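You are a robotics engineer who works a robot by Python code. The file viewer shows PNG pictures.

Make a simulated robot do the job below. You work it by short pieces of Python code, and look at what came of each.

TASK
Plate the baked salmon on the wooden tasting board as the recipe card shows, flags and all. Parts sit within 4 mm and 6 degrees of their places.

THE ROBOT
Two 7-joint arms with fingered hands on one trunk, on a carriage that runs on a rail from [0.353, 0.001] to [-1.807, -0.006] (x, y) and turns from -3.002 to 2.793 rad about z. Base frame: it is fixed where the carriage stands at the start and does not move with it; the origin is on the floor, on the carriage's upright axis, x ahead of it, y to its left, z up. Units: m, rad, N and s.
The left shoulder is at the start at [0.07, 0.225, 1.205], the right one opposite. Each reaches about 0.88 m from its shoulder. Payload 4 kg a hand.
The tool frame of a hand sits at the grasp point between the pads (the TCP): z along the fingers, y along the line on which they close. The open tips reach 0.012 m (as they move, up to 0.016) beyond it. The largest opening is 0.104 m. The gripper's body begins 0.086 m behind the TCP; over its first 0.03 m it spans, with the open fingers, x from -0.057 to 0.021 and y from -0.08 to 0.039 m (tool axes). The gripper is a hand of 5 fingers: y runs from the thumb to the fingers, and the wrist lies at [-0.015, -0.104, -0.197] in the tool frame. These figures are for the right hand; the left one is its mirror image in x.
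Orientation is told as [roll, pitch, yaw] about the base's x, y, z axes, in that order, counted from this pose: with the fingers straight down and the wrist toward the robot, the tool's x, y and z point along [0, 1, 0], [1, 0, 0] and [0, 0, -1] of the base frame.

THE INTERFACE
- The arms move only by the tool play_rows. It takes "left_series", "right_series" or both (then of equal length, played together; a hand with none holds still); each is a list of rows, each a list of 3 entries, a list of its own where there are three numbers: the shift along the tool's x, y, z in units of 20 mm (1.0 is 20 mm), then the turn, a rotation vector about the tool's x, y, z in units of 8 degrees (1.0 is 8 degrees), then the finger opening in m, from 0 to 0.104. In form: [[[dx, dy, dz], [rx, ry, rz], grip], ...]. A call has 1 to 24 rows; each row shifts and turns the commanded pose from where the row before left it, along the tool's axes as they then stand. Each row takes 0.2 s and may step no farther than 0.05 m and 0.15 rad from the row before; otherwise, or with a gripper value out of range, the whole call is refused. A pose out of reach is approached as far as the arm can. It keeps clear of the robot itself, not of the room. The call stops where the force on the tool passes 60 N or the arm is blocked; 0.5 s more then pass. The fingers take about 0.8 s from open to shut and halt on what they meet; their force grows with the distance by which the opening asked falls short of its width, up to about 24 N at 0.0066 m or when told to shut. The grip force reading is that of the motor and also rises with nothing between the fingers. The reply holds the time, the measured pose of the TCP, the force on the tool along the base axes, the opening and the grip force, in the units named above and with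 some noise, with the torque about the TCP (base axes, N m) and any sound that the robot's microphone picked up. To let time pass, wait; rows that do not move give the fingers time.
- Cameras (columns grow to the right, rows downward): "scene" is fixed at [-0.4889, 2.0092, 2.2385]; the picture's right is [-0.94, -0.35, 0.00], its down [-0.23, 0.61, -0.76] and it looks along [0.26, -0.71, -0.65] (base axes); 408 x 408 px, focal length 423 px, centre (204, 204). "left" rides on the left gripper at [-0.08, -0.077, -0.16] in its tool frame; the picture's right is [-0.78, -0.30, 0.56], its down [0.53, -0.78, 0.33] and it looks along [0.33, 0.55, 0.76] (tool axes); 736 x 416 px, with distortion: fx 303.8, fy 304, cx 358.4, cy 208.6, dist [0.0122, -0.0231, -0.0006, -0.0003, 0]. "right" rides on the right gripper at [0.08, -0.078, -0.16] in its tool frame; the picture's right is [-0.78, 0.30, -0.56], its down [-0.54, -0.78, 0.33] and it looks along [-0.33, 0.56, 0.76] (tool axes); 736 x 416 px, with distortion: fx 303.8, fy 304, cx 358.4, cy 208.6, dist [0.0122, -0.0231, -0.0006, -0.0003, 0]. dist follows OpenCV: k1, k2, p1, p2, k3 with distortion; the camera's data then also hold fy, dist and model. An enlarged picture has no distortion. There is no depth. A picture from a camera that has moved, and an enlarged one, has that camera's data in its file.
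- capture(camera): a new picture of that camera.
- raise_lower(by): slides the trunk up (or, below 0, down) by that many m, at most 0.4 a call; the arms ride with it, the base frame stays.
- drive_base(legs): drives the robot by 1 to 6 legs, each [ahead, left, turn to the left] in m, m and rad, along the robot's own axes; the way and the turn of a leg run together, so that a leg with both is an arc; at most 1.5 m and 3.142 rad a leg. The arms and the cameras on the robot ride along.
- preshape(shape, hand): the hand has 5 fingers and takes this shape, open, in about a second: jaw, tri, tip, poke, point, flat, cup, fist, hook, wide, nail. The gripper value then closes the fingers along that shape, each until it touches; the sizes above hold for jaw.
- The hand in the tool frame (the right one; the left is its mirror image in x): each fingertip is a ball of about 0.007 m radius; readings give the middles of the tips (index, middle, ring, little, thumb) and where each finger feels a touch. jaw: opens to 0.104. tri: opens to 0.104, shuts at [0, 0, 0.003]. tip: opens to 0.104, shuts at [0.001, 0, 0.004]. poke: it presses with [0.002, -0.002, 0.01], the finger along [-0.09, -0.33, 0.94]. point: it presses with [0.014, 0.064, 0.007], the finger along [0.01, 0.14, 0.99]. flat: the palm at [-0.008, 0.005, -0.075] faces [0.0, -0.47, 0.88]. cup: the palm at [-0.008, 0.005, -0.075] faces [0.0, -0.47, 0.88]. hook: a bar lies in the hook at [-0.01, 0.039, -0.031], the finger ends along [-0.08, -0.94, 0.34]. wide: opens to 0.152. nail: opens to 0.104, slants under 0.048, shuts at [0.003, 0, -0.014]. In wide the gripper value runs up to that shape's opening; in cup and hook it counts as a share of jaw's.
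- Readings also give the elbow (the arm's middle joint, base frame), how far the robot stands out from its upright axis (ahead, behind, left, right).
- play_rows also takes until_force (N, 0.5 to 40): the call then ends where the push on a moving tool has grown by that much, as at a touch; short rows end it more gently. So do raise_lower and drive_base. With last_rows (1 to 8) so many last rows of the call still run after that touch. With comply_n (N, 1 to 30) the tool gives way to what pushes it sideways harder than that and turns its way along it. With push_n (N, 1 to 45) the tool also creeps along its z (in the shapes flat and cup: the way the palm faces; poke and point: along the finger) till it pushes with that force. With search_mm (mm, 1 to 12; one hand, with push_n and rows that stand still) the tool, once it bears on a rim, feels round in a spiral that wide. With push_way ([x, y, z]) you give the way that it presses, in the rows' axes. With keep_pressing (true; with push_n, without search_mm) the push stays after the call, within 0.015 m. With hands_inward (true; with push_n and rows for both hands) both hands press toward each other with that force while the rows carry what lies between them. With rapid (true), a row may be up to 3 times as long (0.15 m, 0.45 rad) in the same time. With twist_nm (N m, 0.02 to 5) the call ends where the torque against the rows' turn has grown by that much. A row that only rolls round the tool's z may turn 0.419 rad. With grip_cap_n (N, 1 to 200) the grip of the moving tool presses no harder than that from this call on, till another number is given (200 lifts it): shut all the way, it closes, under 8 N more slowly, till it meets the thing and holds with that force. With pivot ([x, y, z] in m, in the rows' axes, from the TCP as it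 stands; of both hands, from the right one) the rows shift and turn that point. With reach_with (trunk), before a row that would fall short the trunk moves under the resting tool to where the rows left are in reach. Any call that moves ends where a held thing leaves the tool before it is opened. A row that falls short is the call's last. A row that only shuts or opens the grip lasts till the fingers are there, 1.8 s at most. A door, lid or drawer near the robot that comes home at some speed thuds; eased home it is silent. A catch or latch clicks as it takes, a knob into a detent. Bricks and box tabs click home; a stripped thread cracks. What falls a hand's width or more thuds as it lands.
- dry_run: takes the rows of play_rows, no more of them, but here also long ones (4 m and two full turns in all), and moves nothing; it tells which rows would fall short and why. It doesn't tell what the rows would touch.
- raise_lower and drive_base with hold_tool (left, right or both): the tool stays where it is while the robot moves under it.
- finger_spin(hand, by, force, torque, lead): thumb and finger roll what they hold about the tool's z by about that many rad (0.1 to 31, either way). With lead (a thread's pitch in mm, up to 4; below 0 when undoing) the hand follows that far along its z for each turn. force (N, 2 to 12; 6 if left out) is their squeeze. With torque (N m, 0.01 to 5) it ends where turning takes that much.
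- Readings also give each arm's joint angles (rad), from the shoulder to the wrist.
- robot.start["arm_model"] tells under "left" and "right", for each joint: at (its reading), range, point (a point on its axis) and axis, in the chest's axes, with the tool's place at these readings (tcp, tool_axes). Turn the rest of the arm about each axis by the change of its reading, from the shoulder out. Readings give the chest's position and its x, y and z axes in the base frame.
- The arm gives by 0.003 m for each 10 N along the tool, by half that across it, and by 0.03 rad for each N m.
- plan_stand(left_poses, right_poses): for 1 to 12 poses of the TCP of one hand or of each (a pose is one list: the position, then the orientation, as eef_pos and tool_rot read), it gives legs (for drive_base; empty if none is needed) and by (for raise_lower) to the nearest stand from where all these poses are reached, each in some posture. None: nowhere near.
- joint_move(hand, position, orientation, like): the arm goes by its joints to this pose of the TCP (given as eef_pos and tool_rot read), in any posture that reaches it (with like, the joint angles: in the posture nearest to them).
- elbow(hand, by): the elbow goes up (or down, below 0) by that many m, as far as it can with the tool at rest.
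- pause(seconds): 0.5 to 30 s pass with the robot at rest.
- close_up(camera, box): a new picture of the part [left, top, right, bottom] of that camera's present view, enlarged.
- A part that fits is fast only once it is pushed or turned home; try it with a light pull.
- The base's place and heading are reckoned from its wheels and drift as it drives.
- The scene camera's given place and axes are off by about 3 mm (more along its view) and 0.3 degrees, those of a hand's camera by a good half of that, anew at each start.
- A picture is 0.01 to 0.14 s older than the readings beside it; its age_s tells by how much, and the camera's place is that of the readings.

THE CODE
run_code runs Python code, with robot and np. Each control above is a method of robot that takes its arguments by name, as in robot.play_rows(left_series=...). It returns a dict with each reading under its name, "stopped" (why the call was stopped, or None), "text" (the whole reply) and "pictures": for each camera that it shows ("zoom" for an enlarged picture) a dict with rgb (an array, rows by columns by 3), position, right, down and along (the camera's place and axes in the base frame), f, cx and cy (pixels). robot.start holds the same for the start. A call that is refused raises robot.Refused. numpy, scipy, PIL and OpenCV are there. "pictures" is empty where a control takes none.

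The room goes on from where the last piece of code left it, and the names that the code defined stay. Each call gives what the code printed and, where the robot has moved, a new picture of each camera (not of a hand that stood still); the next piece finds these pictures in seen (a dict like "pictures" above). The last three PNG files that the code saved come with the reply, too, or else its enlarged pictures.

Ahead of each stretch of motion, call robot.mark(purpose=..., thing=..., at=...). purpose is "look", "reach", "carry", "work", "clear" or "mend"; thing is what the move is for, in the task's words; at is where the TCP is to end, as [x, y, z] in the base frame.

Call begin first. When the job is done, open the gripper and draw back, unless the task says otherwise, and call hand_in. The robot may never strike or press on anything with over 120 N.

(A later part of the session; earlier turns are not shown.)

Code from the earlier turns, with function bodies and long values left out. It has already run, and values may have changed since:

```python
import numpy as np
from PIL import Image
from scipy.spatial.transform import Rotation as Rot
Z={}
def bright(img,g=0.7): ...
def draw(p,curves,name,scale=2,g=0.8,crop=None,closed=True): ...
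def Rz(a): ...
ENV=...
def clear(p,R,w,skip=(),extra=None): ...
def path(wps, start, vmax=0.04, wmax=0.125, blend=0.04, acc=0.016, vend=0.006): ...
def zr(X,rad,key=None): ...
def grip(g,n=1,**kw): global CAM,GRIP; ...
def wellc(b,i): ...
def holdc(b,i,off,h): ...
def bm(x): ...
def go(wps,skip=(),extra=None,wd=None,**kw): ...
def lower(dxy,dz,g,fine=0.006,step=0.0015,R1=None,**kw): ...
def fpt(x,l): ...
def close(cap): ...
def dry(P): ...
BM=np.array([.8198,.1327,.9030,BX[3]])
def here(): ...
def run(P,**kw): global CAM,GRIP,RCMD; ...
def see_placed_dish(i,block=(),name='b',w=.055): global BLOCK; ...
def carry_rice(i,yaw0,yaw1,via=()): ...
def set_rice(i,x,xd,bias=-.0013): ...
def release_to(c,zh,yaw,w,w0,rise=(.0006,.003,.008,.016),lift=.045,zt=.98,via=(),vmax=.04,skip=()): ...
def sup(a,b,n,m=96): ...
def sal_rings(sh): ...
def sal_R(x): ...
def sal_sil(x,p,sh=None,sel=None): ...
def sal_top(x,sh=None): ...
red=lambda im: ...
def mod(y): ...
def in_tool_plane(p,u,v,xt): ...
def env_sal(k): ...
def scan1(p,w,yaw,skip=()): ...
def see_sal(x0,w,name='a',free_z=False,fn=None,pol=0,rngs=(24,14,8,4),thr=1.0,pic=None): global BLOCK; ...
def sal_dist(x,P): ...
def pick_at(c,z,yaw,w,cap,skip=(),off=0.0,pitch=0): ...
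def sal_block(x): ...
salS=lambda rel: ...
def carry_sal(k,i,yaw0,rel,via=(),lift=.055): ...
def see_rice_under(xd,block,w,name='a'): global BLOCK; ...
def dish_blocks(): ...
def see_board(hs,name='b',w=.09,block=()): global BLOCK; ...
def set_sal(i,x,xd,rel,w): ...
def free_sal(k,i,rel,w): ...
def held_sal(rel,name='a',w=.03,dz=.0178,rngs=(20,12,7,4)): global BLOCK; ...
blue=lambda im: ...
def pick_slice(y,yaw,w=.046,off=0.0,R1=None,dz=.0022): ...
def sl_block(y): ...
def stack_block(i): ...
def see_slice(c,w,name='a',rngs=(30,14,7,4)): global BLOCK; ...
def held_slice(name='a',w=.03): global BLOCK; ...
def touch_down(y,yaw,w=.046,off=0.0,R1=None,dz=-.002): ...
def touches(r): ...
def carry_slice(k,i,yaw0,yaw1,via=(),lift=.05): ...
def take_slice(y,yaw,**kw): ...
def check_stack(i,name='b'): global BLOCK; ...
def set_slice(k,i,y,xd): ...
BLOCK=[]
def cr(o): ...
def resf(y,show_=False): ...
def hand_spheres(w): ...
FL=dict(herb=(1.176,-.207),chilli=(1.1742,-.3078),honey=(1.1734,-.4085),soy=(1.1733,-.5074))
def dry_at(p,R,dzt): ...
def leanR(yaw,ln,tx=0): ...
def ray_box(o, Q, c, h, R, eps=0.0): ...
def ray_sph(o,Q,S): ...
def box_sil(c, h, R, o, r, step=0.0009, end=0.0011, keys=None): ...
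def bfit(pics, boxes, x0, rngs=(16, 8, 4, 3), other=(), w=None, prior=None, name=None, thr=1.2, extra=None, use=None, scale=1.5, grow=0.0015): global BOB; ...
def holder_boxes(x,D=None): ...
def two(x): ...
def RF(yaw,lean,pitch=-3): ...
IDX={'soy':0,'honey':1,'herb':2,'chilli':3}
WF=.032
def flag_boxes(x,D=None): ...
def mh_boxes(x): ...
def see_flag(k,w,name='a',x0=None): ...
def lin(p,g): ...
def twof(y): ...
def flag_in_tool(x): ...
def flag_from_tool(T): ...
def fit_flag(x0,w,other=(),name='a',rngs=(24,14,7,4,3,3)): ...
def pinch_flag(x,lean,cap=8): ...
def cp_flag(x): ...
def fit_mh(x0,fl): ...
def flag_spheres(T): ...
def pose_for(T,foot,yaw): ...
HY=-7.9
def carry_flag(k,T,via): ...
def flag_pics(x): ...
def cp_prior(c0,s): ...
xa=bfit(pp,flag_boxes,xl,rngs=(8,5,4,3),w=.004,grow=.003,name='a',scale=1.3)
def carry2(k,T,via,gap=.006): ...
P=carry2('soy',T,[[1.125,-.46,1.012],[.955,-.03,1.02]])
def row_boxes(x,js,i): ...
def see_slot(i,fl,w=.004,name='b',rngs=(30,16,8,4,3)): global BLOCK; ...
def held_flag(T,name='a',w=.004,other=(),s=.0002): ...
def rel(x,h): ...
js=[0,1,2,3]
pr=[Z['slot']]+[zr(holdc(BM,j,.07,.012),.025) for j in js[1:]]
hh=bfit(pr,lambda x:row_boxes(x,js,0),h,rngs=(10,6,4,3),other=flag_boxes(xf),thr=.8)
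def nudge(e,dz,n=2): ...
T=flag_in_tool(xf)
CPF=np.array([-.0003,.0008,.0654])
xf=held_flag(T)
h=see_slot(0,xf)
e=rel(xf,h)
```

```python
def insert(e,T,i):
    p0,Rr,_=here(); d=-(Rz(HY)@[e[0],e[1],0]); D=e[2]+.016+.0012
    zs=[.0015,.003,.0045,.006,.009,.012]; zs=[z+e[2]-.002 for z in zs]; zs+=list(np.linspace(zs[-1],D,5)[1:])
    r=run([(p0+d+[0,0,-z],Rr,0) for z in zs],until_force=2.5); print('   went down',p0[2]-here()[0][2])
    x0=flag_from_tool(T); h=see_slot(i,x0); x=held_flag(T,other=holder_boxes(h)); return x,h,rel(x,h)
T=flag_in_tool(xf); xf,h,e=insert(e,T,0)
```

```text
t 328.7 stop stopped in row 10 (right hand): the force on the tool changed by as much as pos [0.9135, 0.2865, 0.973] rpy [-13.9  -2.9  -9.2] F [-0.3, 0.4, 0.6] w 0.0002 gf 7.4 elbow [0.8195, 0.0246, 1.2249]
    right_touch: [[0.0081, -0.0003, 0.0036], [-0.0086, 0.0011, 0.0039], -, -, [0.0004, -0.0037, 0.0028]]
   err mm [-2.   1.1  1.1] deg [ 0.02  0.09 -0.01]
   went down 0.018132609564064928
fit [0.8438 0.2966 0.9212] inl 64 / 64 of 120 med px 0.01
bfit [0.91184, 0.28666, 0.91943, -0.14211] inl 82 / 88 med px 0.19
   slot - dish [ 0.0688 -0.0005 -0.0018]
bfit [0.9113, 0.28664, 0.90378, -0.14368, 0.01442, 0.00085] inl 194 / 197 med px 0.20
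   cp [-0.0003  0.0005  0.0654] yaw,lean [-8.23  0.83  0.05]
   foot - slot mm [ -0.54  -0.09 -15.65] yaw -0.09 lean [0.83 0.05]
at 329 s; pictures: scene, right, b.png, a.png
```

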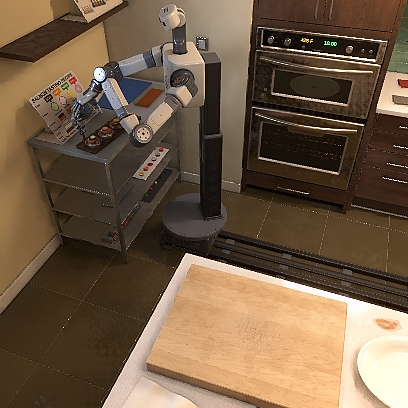

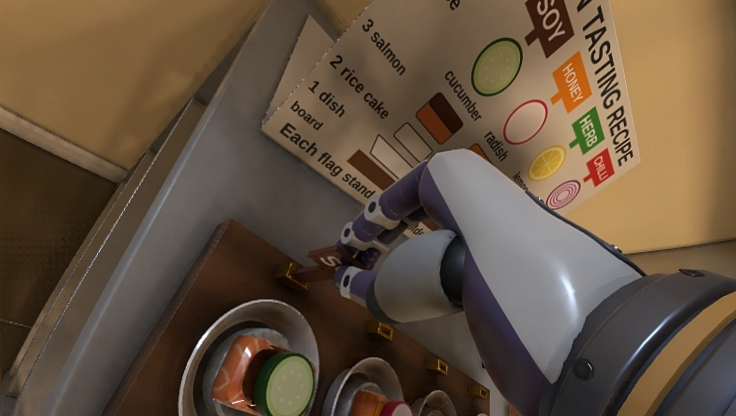

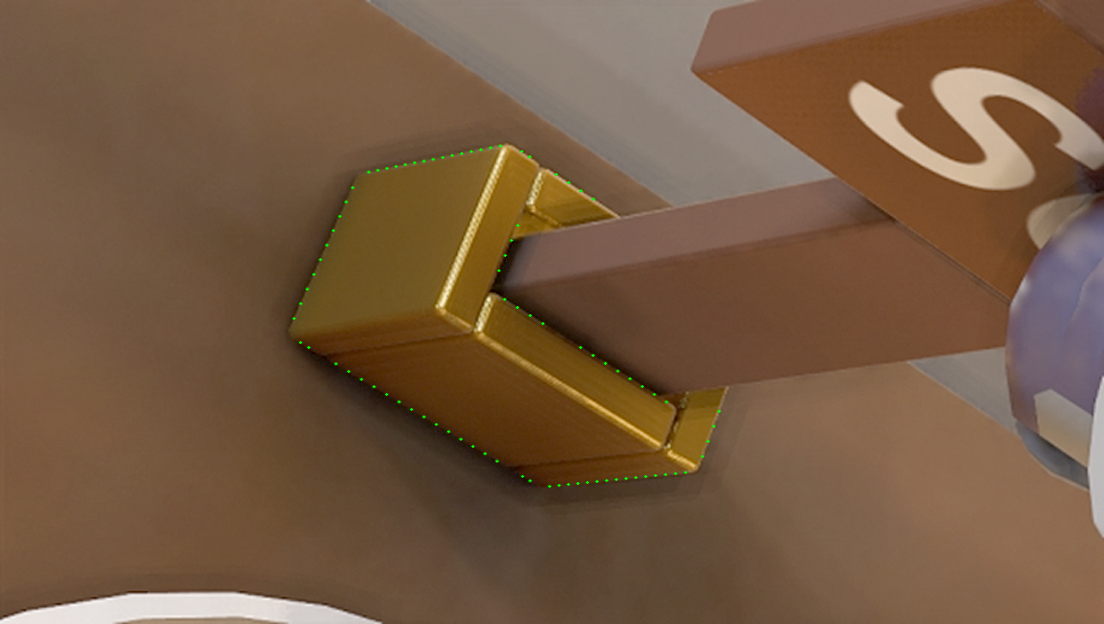

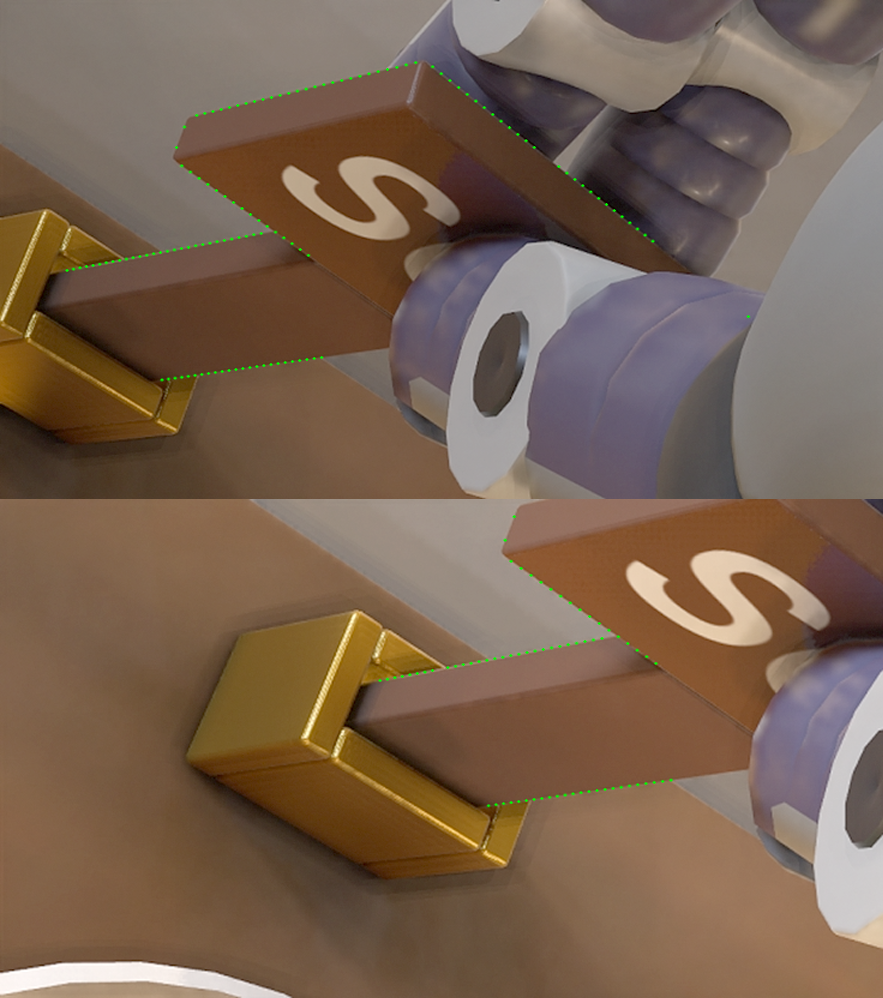

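```python
PLACED={}
def release_flag(k,xf):
    i=IDX[k]; robot.mark(purpose='clear',thing=k+' flag',at=(here()[0]+[0,0,.035]).tolist()); T=flag_in_tool(xf); grip(WF)
    x0=flag_from_tool(T); h=see_slot(i,x0,w=WF,name=None); p=zr(fpt(x0,[0,0,.045]),.036)
    x=bfit(p,flag_boxes,x0,rngs=(40,24,12,6,4,3),w=WF,grow=.002,other=holder_boxes(h),name='a',thr=.8,prior=[.001,.001,.001,.2,.2,.2]); rel(x,h); PLACED[k]=x
    c=holdc(BM,i,.07,0); ENV['pf_'+k]=('box',c+[0,0,.063],(.003,.023,.013),Rz(HY)); ENV['ps_'+k]=('box',c+[0,0,.03],(.003,.007,.025),Rz(HY)); return x
x=release_flag('soy',xf)
```

```text
t 330.1 stop None pos [0.9133, 0.2866, 0.9727] rpy [-13.9  -2.9  -9.2] F [0.0, -0.6, -0.6] w 0.031 gf 0.0 elbow [0.8195, 0.0246, 1.2249]
    right_mean force: [-0.13, 0.14, 0.39]
    right_fingertips: [[0.0083, 0.0235, 0.004], [-0.0091, 0.0229, 0.0045], [-0.0253, -0.0074, -0.0562], [-0.0372, -0.0083, -0.0619], [-0.0004, -0.0242, 0.0024]]
fit [0.8438 0.2966 0.9211] inl 64 / 64 of 120 med px 0.22
bfit [0.91182, 0.28668, 0.91927, -0.14497] inl 72 / 76 med px 0.19
   slot - dish [ 0.0687 -0.0005 -0.0018]
bfit [0.91162, 0.2866, 0.90351, -0.16853, 0.00133, -0.0021] inl 194 / 196 med px 0.05
   foot - slot mm [ -0.19  -0.11 -15.76] yaw -1.35 lean [ 0.08 -0.12]
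at 330 s; pictures: scene, right, a.png
```

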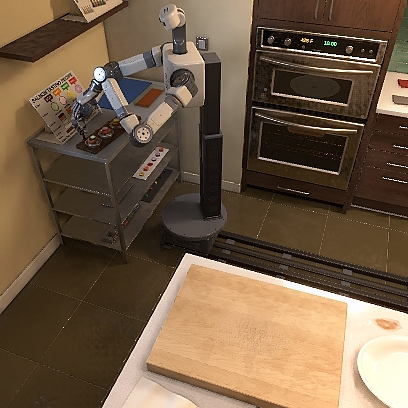

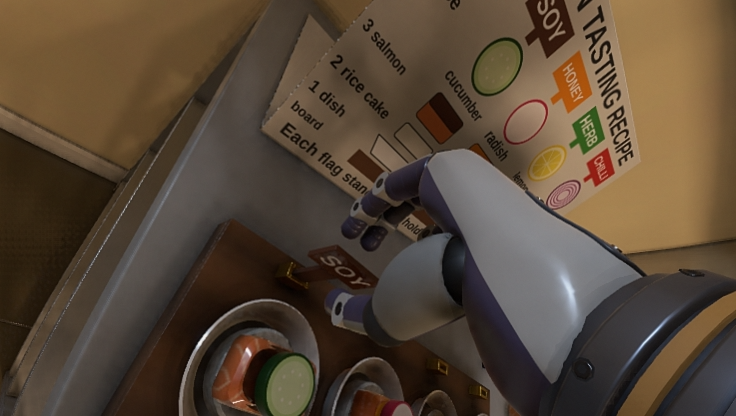

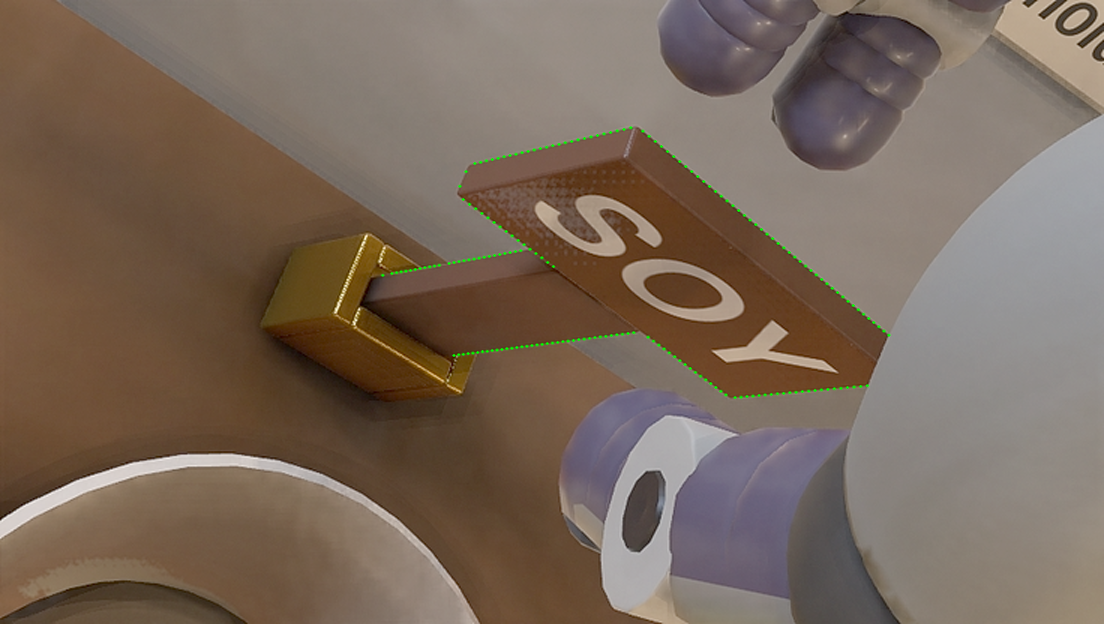

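```python
FL['honey']=(1.1742,-.4072)
def to_flag(k,via,lean=0):
    p0,Rr,_=here(); a=np.r_[FL[k],.959]; R=RF(-.6-2.2,lean)
    P=go([(p0+[0,0,.036],Rr,WF)]+[(v,Rr if j==0 and len(via)>1 else R,WF) for j,v in enumerate(via)]+[(a+[0,0,.048],R,WF),(a+[0,0,.026],R,WF)],vmax=.049,acc=.016,blend=.015,vend=.005)
    if len(P)>24 or not dry(P): return None
    robot.mark(purpose='reach',thing=k+' flag',at=a.tolist()); run(P)
    p=zr(np.r_[FL[k],.935],.04,'f'); x0=[*FL[k],.8892,-.01,0,0]
    x=bfit(p,flag_boxes,x0,rngs=(30,16,8,4,3,3),w=WF,other=mh_boxes(x0),prior=[.01,.01,.001,.2,.2,.2],name='a'); print('   foot',x[:3],np.degrees(x[3:]).round(2)); return x
x1=to_flag('honey',[[.96,.10,1.02],[1.02,-.16,1.02]])
```

```text
20 rows; near: {'flag_honey': (19, 19), 'pf_soy': (12, 0)}
every row is in reach | wrist 0.372..0.603
t 334.6 stop None pos [1.1735, -0.41, 0.9857] rpy [ 0.2 -3.  -2.9] F [0.6, -0.2, 0.7] w 0.0313 gf 0.1 elbow [0.7568, -0.4056, 1.2895]
   err mm [-0.8 -2.3  0.5] deg [ 0.2  -0.11 -0.23]
bfit [1.17378, -0.40577, 0.88991, -0.01417, -0.00123, -0.00182] inl 190 / 191 med px 0.08
   foot [ 1.1738 -0.4058  0.8899] [-0.81 -0.07 -0.1 ]
at 335 s; pictures: scene, right, a.png
```

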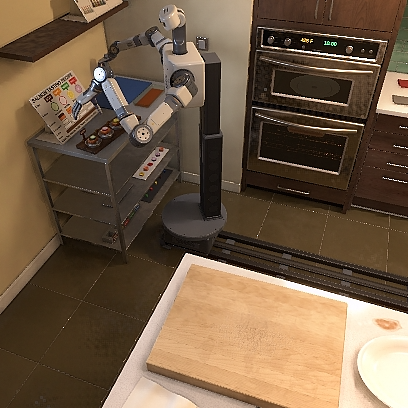

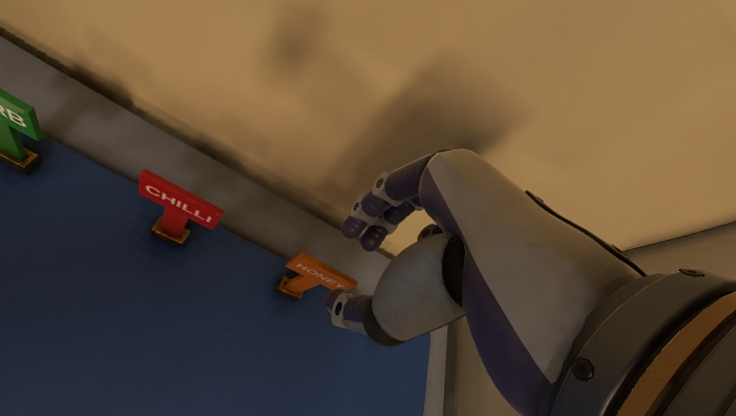

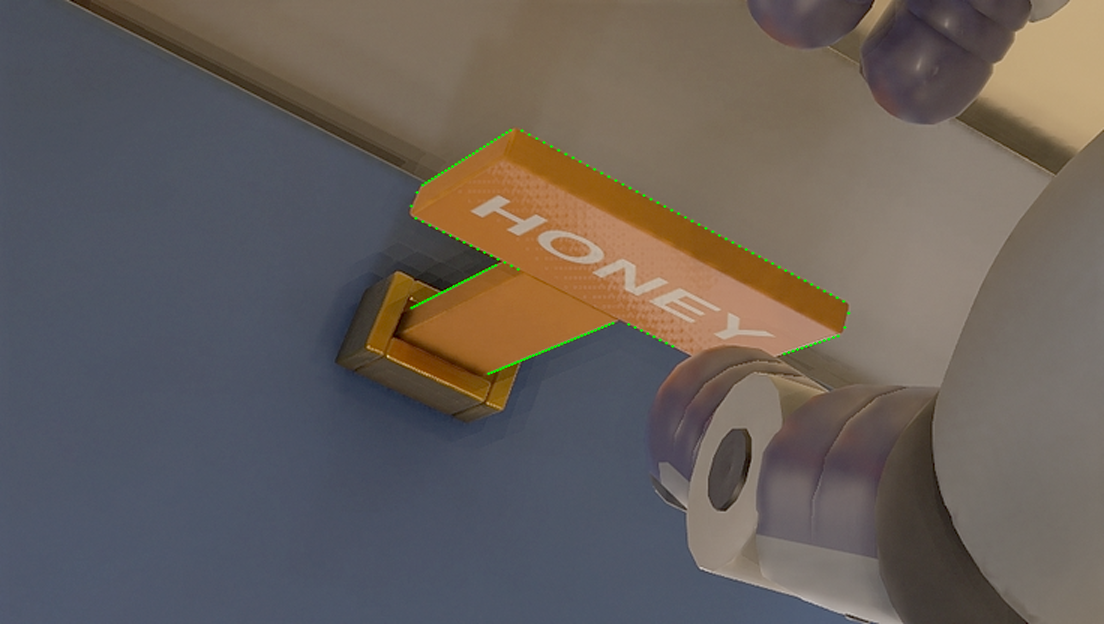

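```python
def take_flag(k,x,lean=0,cap=8):
    global CPF
    R=RF(np.degrees(x[3])-2.2,lean); q=fpt(x,[0,0,.066])-R@[-.001,-.001,.0035]; p0=here()[0]
    lower((q-p0)[:2],q[2]-p0[2],WF,R1=R,fine=.003,step=.003)
    p=zr(fpt(x,[0,0,.045]),.036); x=bfit(p,flag_boxes,x,rngs=(30,16,8,4,3,3),w=WF,other=mh_boxes(x),prior=[.01,.01,.001,.2,.2,.2],name='b')
    c=cp_flag(x); print('   cp before closing',c); CPF=np.r_[-.0003,c[1:]]
    r=close(cap)
    if len(touches(r))<3: return None
    T=flag_in_tool(x)
    robot.mark(purpose='carry',thing=k+' flag',at=(holdc(BM,IDX[k],.07,0)+[0,0,.07]).tolist())
    for e in('flag_','stem_'): ENV.pop(e+k,None)
    p0,Rr,_=here(); run([(p0+[0,0,z],Rr,0) for z in(.003,.009,.017,.026,.034,.04)])
    x=held_flag(T,s=.0005); return flag_in_tool(x)
T=take_flag('honey',x1); print([(b[0],b[1],b[2],b[4]) for b in BOB if b[3]>5])
```

```text
t 336.2 stop None pos [1.1753, -0.4031, 0.9579] rpy [ 0.1 -3.  -2.9] F [-0.3, -0.1, -0.6] w 0.0313 gf 0.0 elbow [0.7679, -0.3972, 1.2809]
   err mm [-0.   1.7 -0.6] deg [ 0.13 -0.04  0.03]
bfit [1.17402, -0.40522, 0.89031, -0.01296, 0.00093, -0.00048] inl 195 / 195 med px 0.10
   cp before closing [-0.0006  0.0022  0.065 ]
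t 337.8 stop None pos [1.1754, -0.4031, 0.9579] rpy [ 0.1 -3.  -2.9] F [0.1, 0.4, 0.1] w 0.0 gf 8.3 elbow [0.7682, -0.3959, 1.2799]
    right_mean force: [0.0, -0.02, 0.22]
    right_fingertips: [[0.0094, 0.0039, 0.0034], [-0.0086, 0.0058, 0.004], [-0.0248, -0.0067, -0.0573], [-0.0365, -0.0085, -0.0645], [-0.0001, -0.0095, 0.0032]]
    right_touch: [[0.0087, 0.0003, 0.004], [-0.0088, 0.0006, 0.0045], -, -, [0.0004, -0.0042, 0.0036]]
t 339.5 stop None pos [1.1755, -0.4045, 0.9991] rpy [ 0.1 -3.1 -3. ] F [-1.0, -0.4, -0.1] w 0.0 gf 7.6 elbow [0.7551, -0.4067, 1.291]
    right_touch: [[0.0094, 0.0009, 0.0039], [-0.0083, 0.0015, 0.003], -, -, [0.0006, -0.0029, 0.0039]]
   err mm [ 0.  -1.   0.2] deg [0.08 0.04 0.15]
bfit [1.17383, -0.40431, 0.93261, -0.03626, -0.00433, 0.0224] inl 250 / 254 med px 0.22
   cp [0.0002 0.0017 0.063 ] yaw,lean [-2.08 -0.25  1.28]
[(0, 0, (1, -1, -1), 0.19), (0, 0, (2, -1, -1), -0.01), (0, 0, (2, 1, 1), -0.38), (0, 1, (1, -1, -1), -0.13), (0, 1, (1, 1, 1), -0.07), (0, 1, (2, 1, 1), 0.16), (1, 0, (1, -1, -1), -0.04), (1, 0, (2, -1, -1), -0.37), (1, 0, (2, 1, 1), -0.15), (1, 1, (1, -1, -1), -0.11)]
at 340 s; pictures: scene, right, b.png, a.png
```

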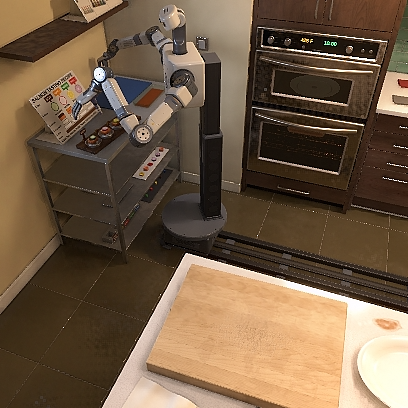

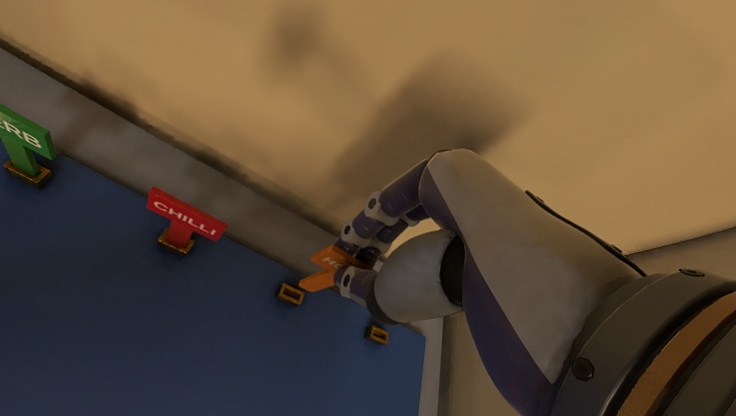

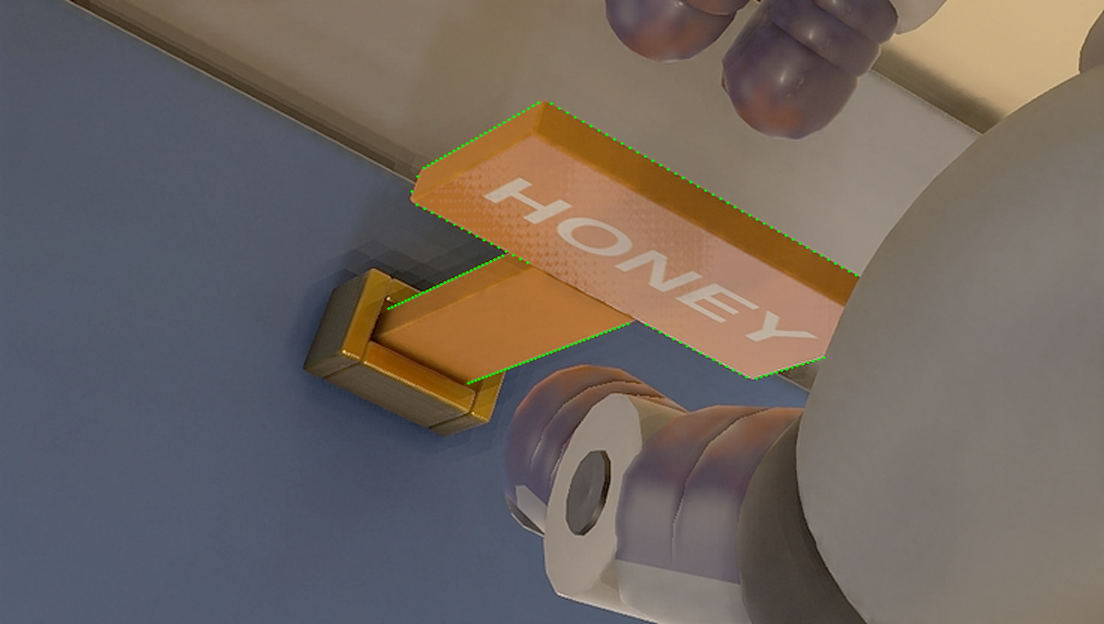

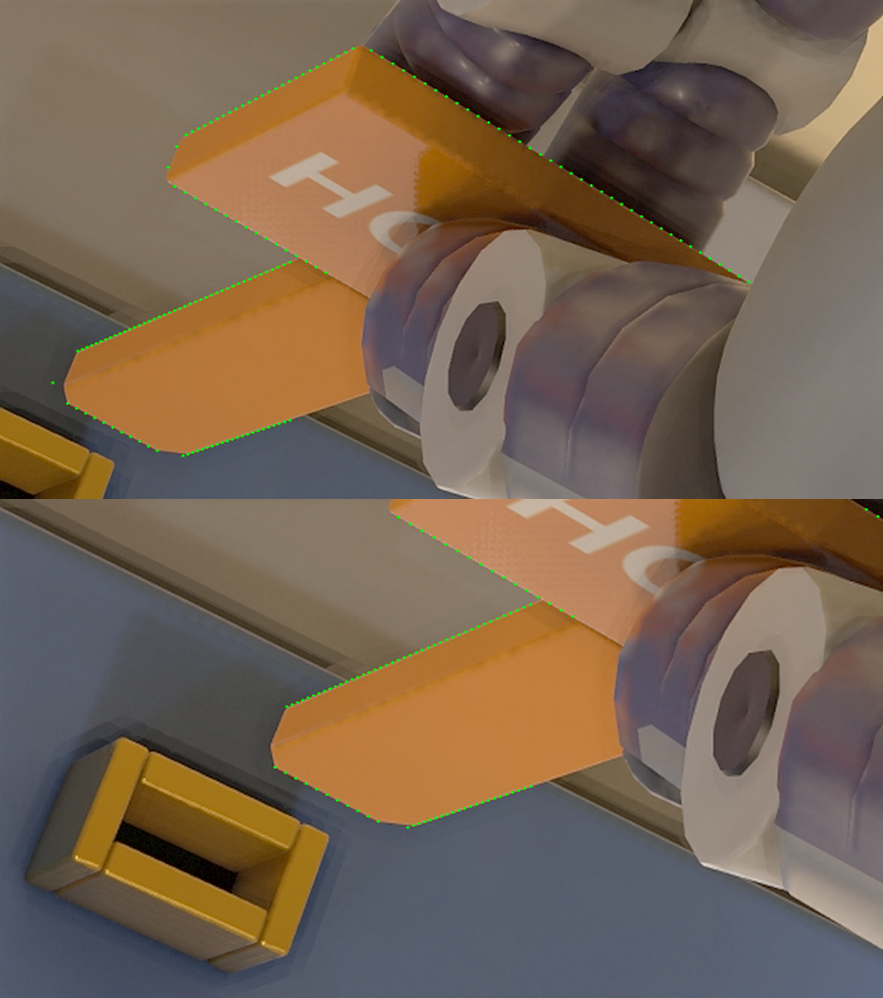

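```python
x0=flag_from_tool(T); pp=flag_pics(x0)
nofoot=lambda ib,key:not(ib==0 and key[0]!=2)
for s in(1,.0002,2e-5):
    x=bfit(pp,flag_boxes,x0,rngs=(8,6,4,3),w=.004,grow=.003,thr=.8,use=nofoot,extra=cp_prior(CPF,[s,s,s])); print('  ',cp_flag(x),np.degrees(x[3:]).round(2),[(b[0],b[1],b[2],b[4]) for b in BOB if b[3]>5])
p=zr(fpt(x,[0,0,.003]),.011); draw(p,[fpt(x,[[-.002,y_,0] for y_ in np.linspace(-.007,.007,15)]),fpt(x,[[-.002,s_*.007,z_] for s_ in(-1,1) for z_ in np.arange(0,.008,.001)])],'a',1.5,.7);
```

```text
bfit [1.17386, -0.40433, 0.93193, -0.03597, 0.00095, 0.02614] inl 224 / 229 med px 0.18
   [-0.0002  0.002   0.0636] [-2.06  0.05  1.5 ] [(0, 0, (2, -1, -1), -0.22), (0, 0, (2, 1, 1), -0.24), (0, 1, (1, -1, -1), 0.08), (0, 1, (1, 1, 1), 0.16), (0, 1, (2, 1, 1), 0.17), (1, 0, (2, -1, -1), -0.19), (1, 0, (2, 1, 1), -0.22), (1, 1, (1, -1, -1), 0.04)]
bfit [1.1739, -0.40437, 0.93171, -0.03585, 0.00216, 0.0268] inl 220 / 226 med px 0.22
   [-0.0003  0.0021  0.0639] [-2.05  0.12  1.54] [(0, 0, (2, -1, -1), -0.31), (0, 0, (2, 1, 1), -0.22), (0, 1, (1, -1, -1), 0.08), (0, 1, (1, 1, 1), 0.21), (0, 1, (2, 1, 1), 0.15), (1, 0, (2, -1, -1), -0.25), (1, 0, (2, 1, 1), -0.2), (1, 1, (1, -1, -1), 0.04)]
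bfit [1.1739, -0.40438, 0.93168, -0.03585, 0.0023, 0.02689] inl 219 / 226 med px 0.22
   [-0.0003  0.0021  0.0639] [-2.05  0.13  1.54] [(0, 0, (2, -1, -1), -0.31), (0, 0, (2, 1, 1), -0.21), (0, 1, (1, -1, -1), 0.08), (0, 1, (1, 1, 1), 0.21), (0, 1, (2, 1, 1), 0.15), (1, 0, (2, -1, -1), -0.26), (1, 0, (2, 1, 1), -0.2), (1, 1, (1, -1, -1), 0.05)]
at 340 s; pictures: a.png
```

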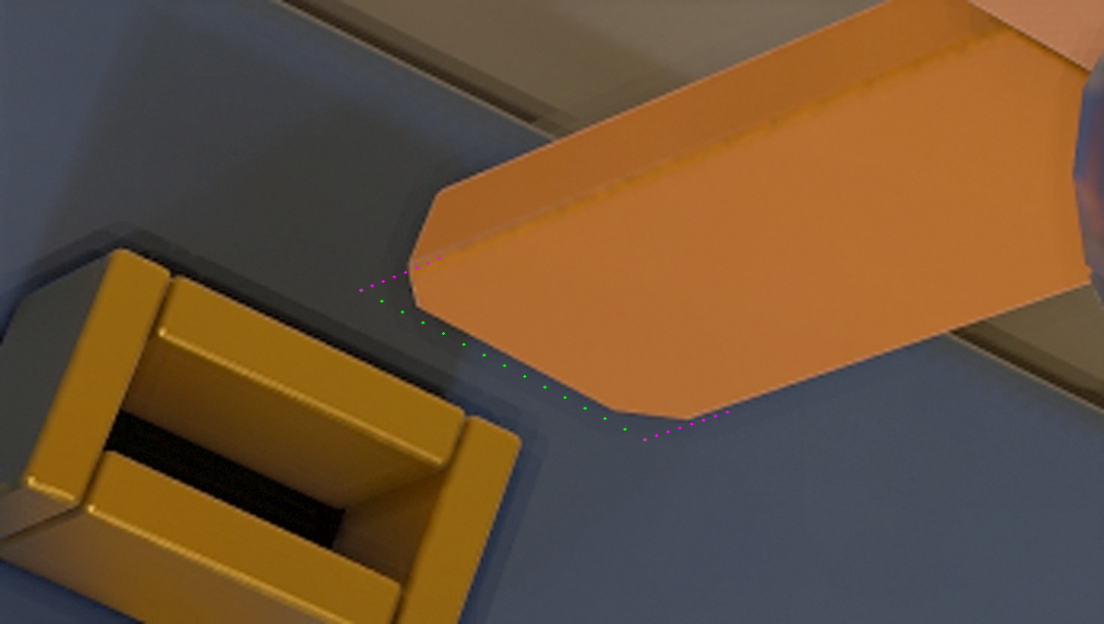

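```python
def held_flag(T,name='a',w=.004,other=(),s=.0004):
    x0=flag_from_tool(T); pp=flag_pics(x0)
    x=bfit(pp,flag_boxes,x0,rngs=(24,12,6,4,3),w=w,grow=.003,name=name,scale=1.2,other=other,thr=.8,use=nofoot,extra=lambda y:np.tile(cp_prior(CPF,[3*s]*3)(y),9))
    print('   cp',cp_flag(x),'yaw,lean',np.degrees(x[3:]).round(2)); return x
CPF=np.array([-.0003,.0021,.0642]); T=flag_in_tool(x); HY=-7.9
P=carry2('honey',T,[[1.125,-.37,1.012],[.945,-.05,1.02]],gap=.005)
if dry(P):
    r=run(P); xf=held_flag(T); h=see_slot(1,xf); e=rel(xf,h)
```

```text
18 rows; near: {'board': (16, 17), 'h2': (2, 17), 'W2': (18, 17)}
every row is in reach | wrist 0.329..0.589
t 343.6 stop None pos [0.8989, 0.1799, 0.9897] rpy [-1.6 -2.9 -8.5] F [0.5, -1.2, 0.8] w 0.0 gf 7.8 elbow [0.8597, -0.1205, 1.2085]
    right_touch: [[0.0087, 0.0013, 0.0036], [-0.0077, 0.0005, 0.0029], -, -, [-0.0003, -0.0029, 0.0028]]
   err mm [ 1.4  1.2 -0.6] deg [-0.18  0.13  0.22]
bfit [0.89815, 0.1787, 0.92309, -0.1308, 0.0016, -0.00143] inl 250 / 254 med px 0.16
   cp [-0.0003  0.0019  0.0642] yaw,lean [-7.49  0.09 -0.08]
fit [0.8271 0.1867 0.9222] inl 73 / 73 of 120 med px 0.23
bfit [0.89729, 0.17759, 0.9204, -0.13817] inl 77 / 85 med px 0.17
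   slot - dish [ 0.0707  0.0006 -0.0018]
   foot - slot mm [0.7  1.22 2.69] yaw 0.42 lean [ 0.09 -0.08]
at 344 s; pictures: scene, right, a.png, b.png
```

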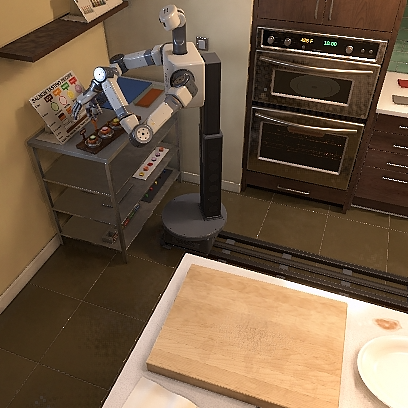

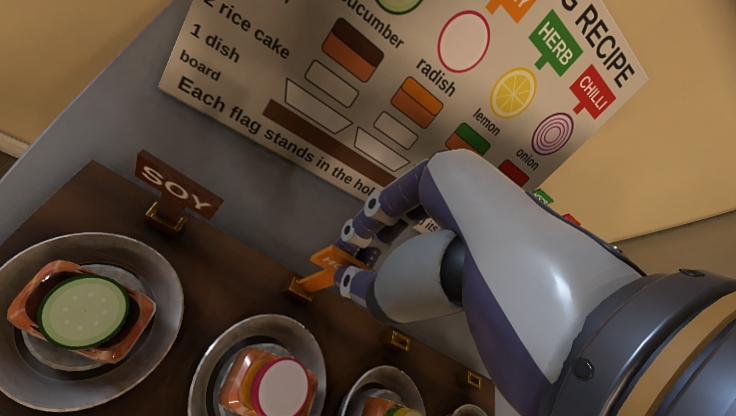

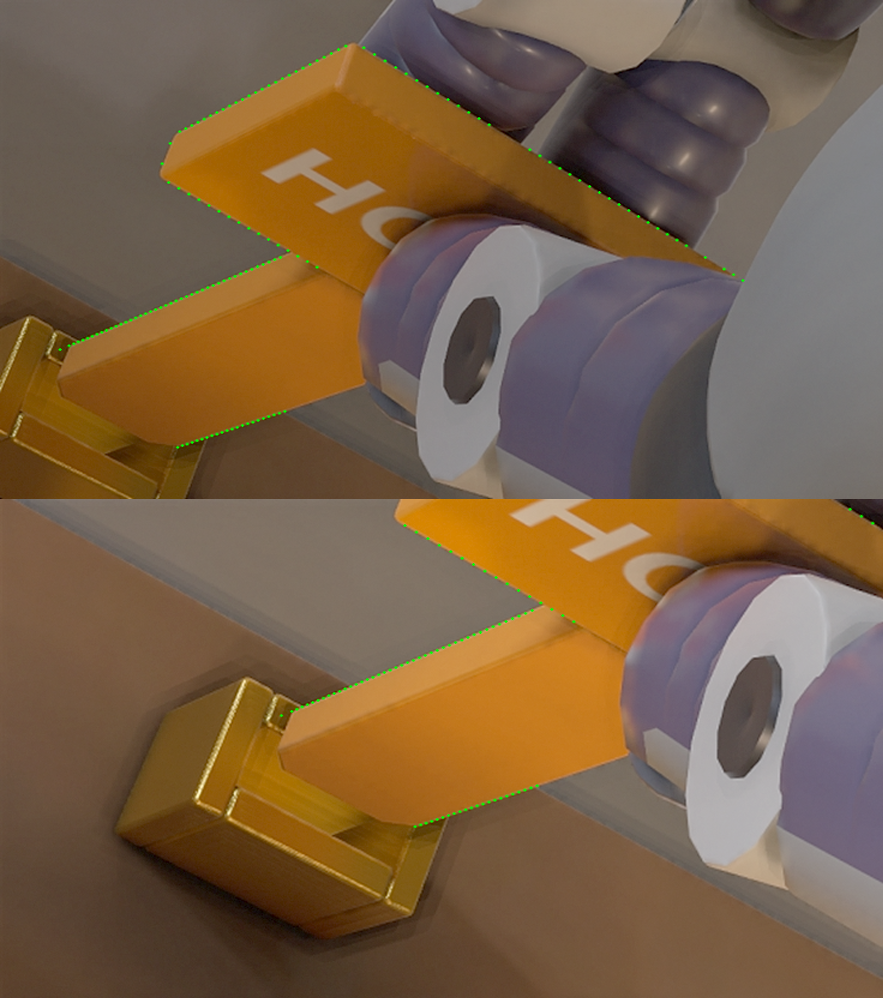

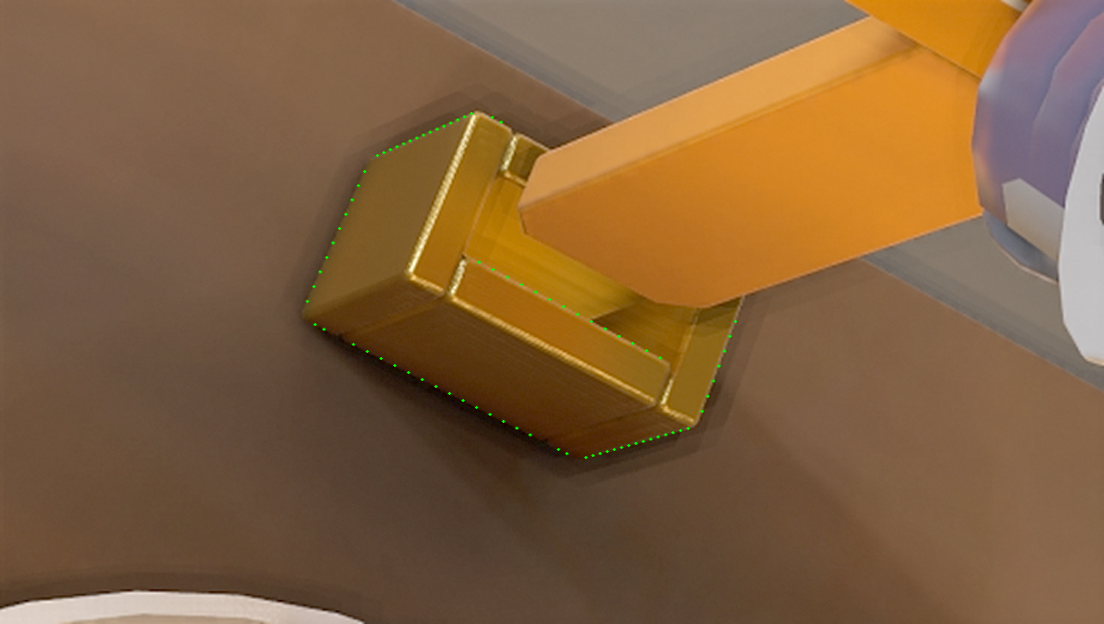

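```python
def insert(e,T,i):
    p0,Rr,_=here(); d=-(Rz(HY)@[e[0],e[1],0]); D=e[2]+.016+.0014
    zs=[max(e[2]-.0018,.0003)]+[z+e[2] for z in (0,.0015,.003,.0045,.007,.010,.0125)]; zs+=list(np.linspace(zs[-1],D,4)[1:])
    r=run([(p0+d+[0,0,-z],Rr,0) for z in zs],until_force=2.5); print('   went down',p0[2]-here()[0][2])
    x0=flag_from_tool(T); h=see_slot(i,x0); x=held_flag(T,other=holder_boxes(h)); return x,h,rel(x,h),r
T=flag_in_tool(xf); xf,h,e,r=insert(e,T,1)
if e[2]<-.0148 and np.abs(e[:2]).max()<.0013: x=release_flag('honey',xf)
```

```text
t 346.0 stop None pos [0.8975, 0.178, 0.9726] rpy [-1.6 -3.  -9. ] F [-0.1, 0.8, 1.8] w 0.0003 gf 7.6 elbow [0.8596, -0.1195, 1.2034]
    right_touch: [[0.008, 0.001, 0.0039], [-0.0089, 0.0009, 0.003], -, -, [0.0004, -0.0037, 0.0029]]
   err mm [-1.6 -1.8  1.3] deg [-0.16  0.11 -0.31]
   went down 0.01875283295574126
fit [0.8257 0.1846 0.9218] inl 73 / 73 of 120 med px 0.01
bfit [0.89583, 0.17546, 0.92004, -0.13811] inl 87 / 89 med px 0.17
   slot - dish [ 0.0707  0.0005 -0.0018]
bfit [0.89565, 0.17558, 0.90431, -0.1368, 0.00321, -0.00347] inl 189 / 189 med px 0.11
   cp [-0.0005  0.002   0.0642] yaw,lean [-7.84  0.18 -0.2 ]
   foot - slot mm [ -0.19   0.09 -15.73] yaw 0.08 lean [ 0.18 -0.2 ]
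t 347.6 stop None pos [0.8973, 0.1789, 0.9702] rpy [-1.6 -3.  -9. ] F [-0.2, 0.3, 0.4] w 0.0331 gf 0.0 elbow [0.8592, -0.1201, 1.1988]
    right_mean force: [0.17, 0.08, 0.81]
    right_fingertips: [[0.0095, 0.0227, 0.0042], [-0.009, 0.0233, 0.0046], [-0.0247, -0.0064, -0.0566], [-0.0363, -0.0078, -0.0629], [-0.0003, -0.0237, 0.0031]]
fit [0.8264 0.1859 0.9211] inl 72 / 73 of 120 med px 0.04
bfit [0.89649, 0.17674, 0.91927, -0.14186] inl 87 / 89 med px 0.27
   slot - dish [ 0.0707  0.0006 -0.0018]
bfit [0.89616, 0.17686, 0.90377, -0.12439, 0.00117, -0.0013] inl 183 / 185 med px 0.09
   foot - slot mm [ -0.34   0.08 -15.5 ] yaw 1.0 lean [ 0.07 -0.07]
at 348 s; pictures: scene, right, b.png, a.png
```

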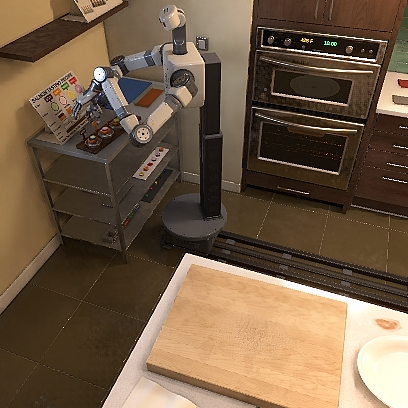

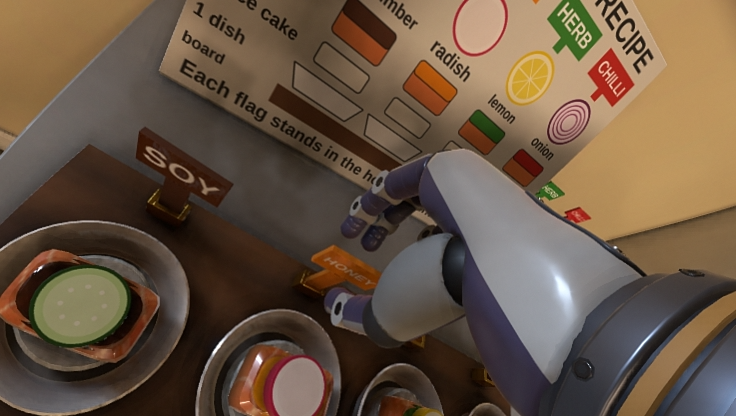

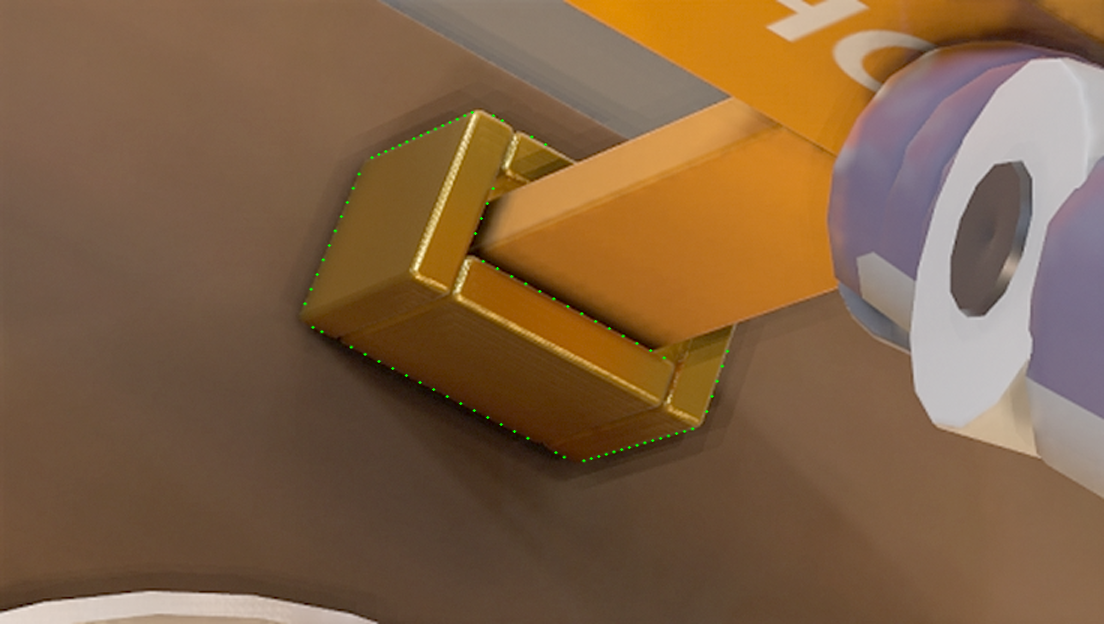

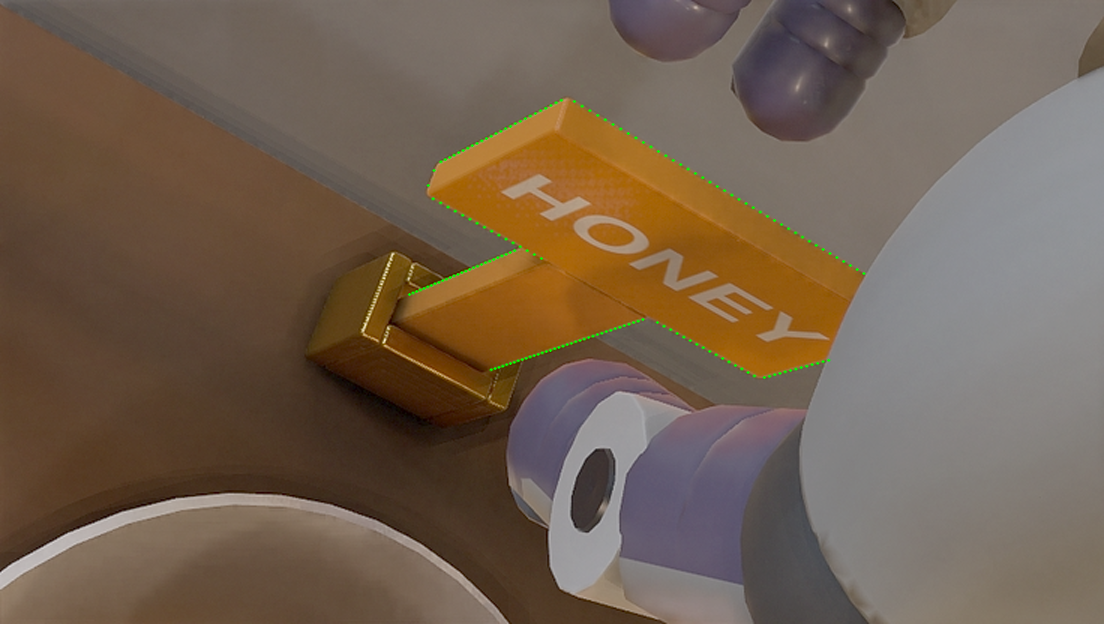

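```python
FL['herb']=(1.176,-.2065)
p0,Rr,_=here(); a=np.r_[FL['herb'],.959]; R=RF(-2.8,0)
via=[[.93,.07,1.018],[1.01,-.14,1.018],[1.09,-.20,1.015]]
Pt=path([(p0+[0,0,.036],Rr,WF)]+[(v,Rr if j==0 else R,WF) for j,v in enumerate(via)]+[(a+[0,0,.048],R,WF),(a+[0,0,.026],R,WF)],here(),vmax=.049,acc=.016,blend=.015,vend=.005)
dc=min(clear(p,R_,g)['card'] for p,R_,g in Pt); print('card',dc)
if dc>.025: x1=to_flag('herb',via)
```

```text
card 0.06744841703148421
16 rows; near: {'flag_herb': (19, 15), 'pf_honey': (13, 0), 'ps_honey': (19, 0)}
every row is in reach | wrist 0.350..0.544
t 351.4 stop None pos [1.1756, -0.2075, 0.9839] rpy [ 0.  -3.  -2.8] F [0.3, 0.1, 0.2] w 0.0331 gf 0.0 elbow [0.7966, -0.3684, 1.2752]
   err mm [-1.6 -0.2 -2. ] deg [ 0.05  0.   -0.03]
bfit [1.17671, -0.20653, 0.88897, -0.01185, 0.00321, -0.00056] inl 195 / 198 med px 0.12
   foot [ 1.1767 -0.2065  0.889 ] [-0.68  0.18 -0.03]
at 351 s; pictures: scene, right, a.png
```

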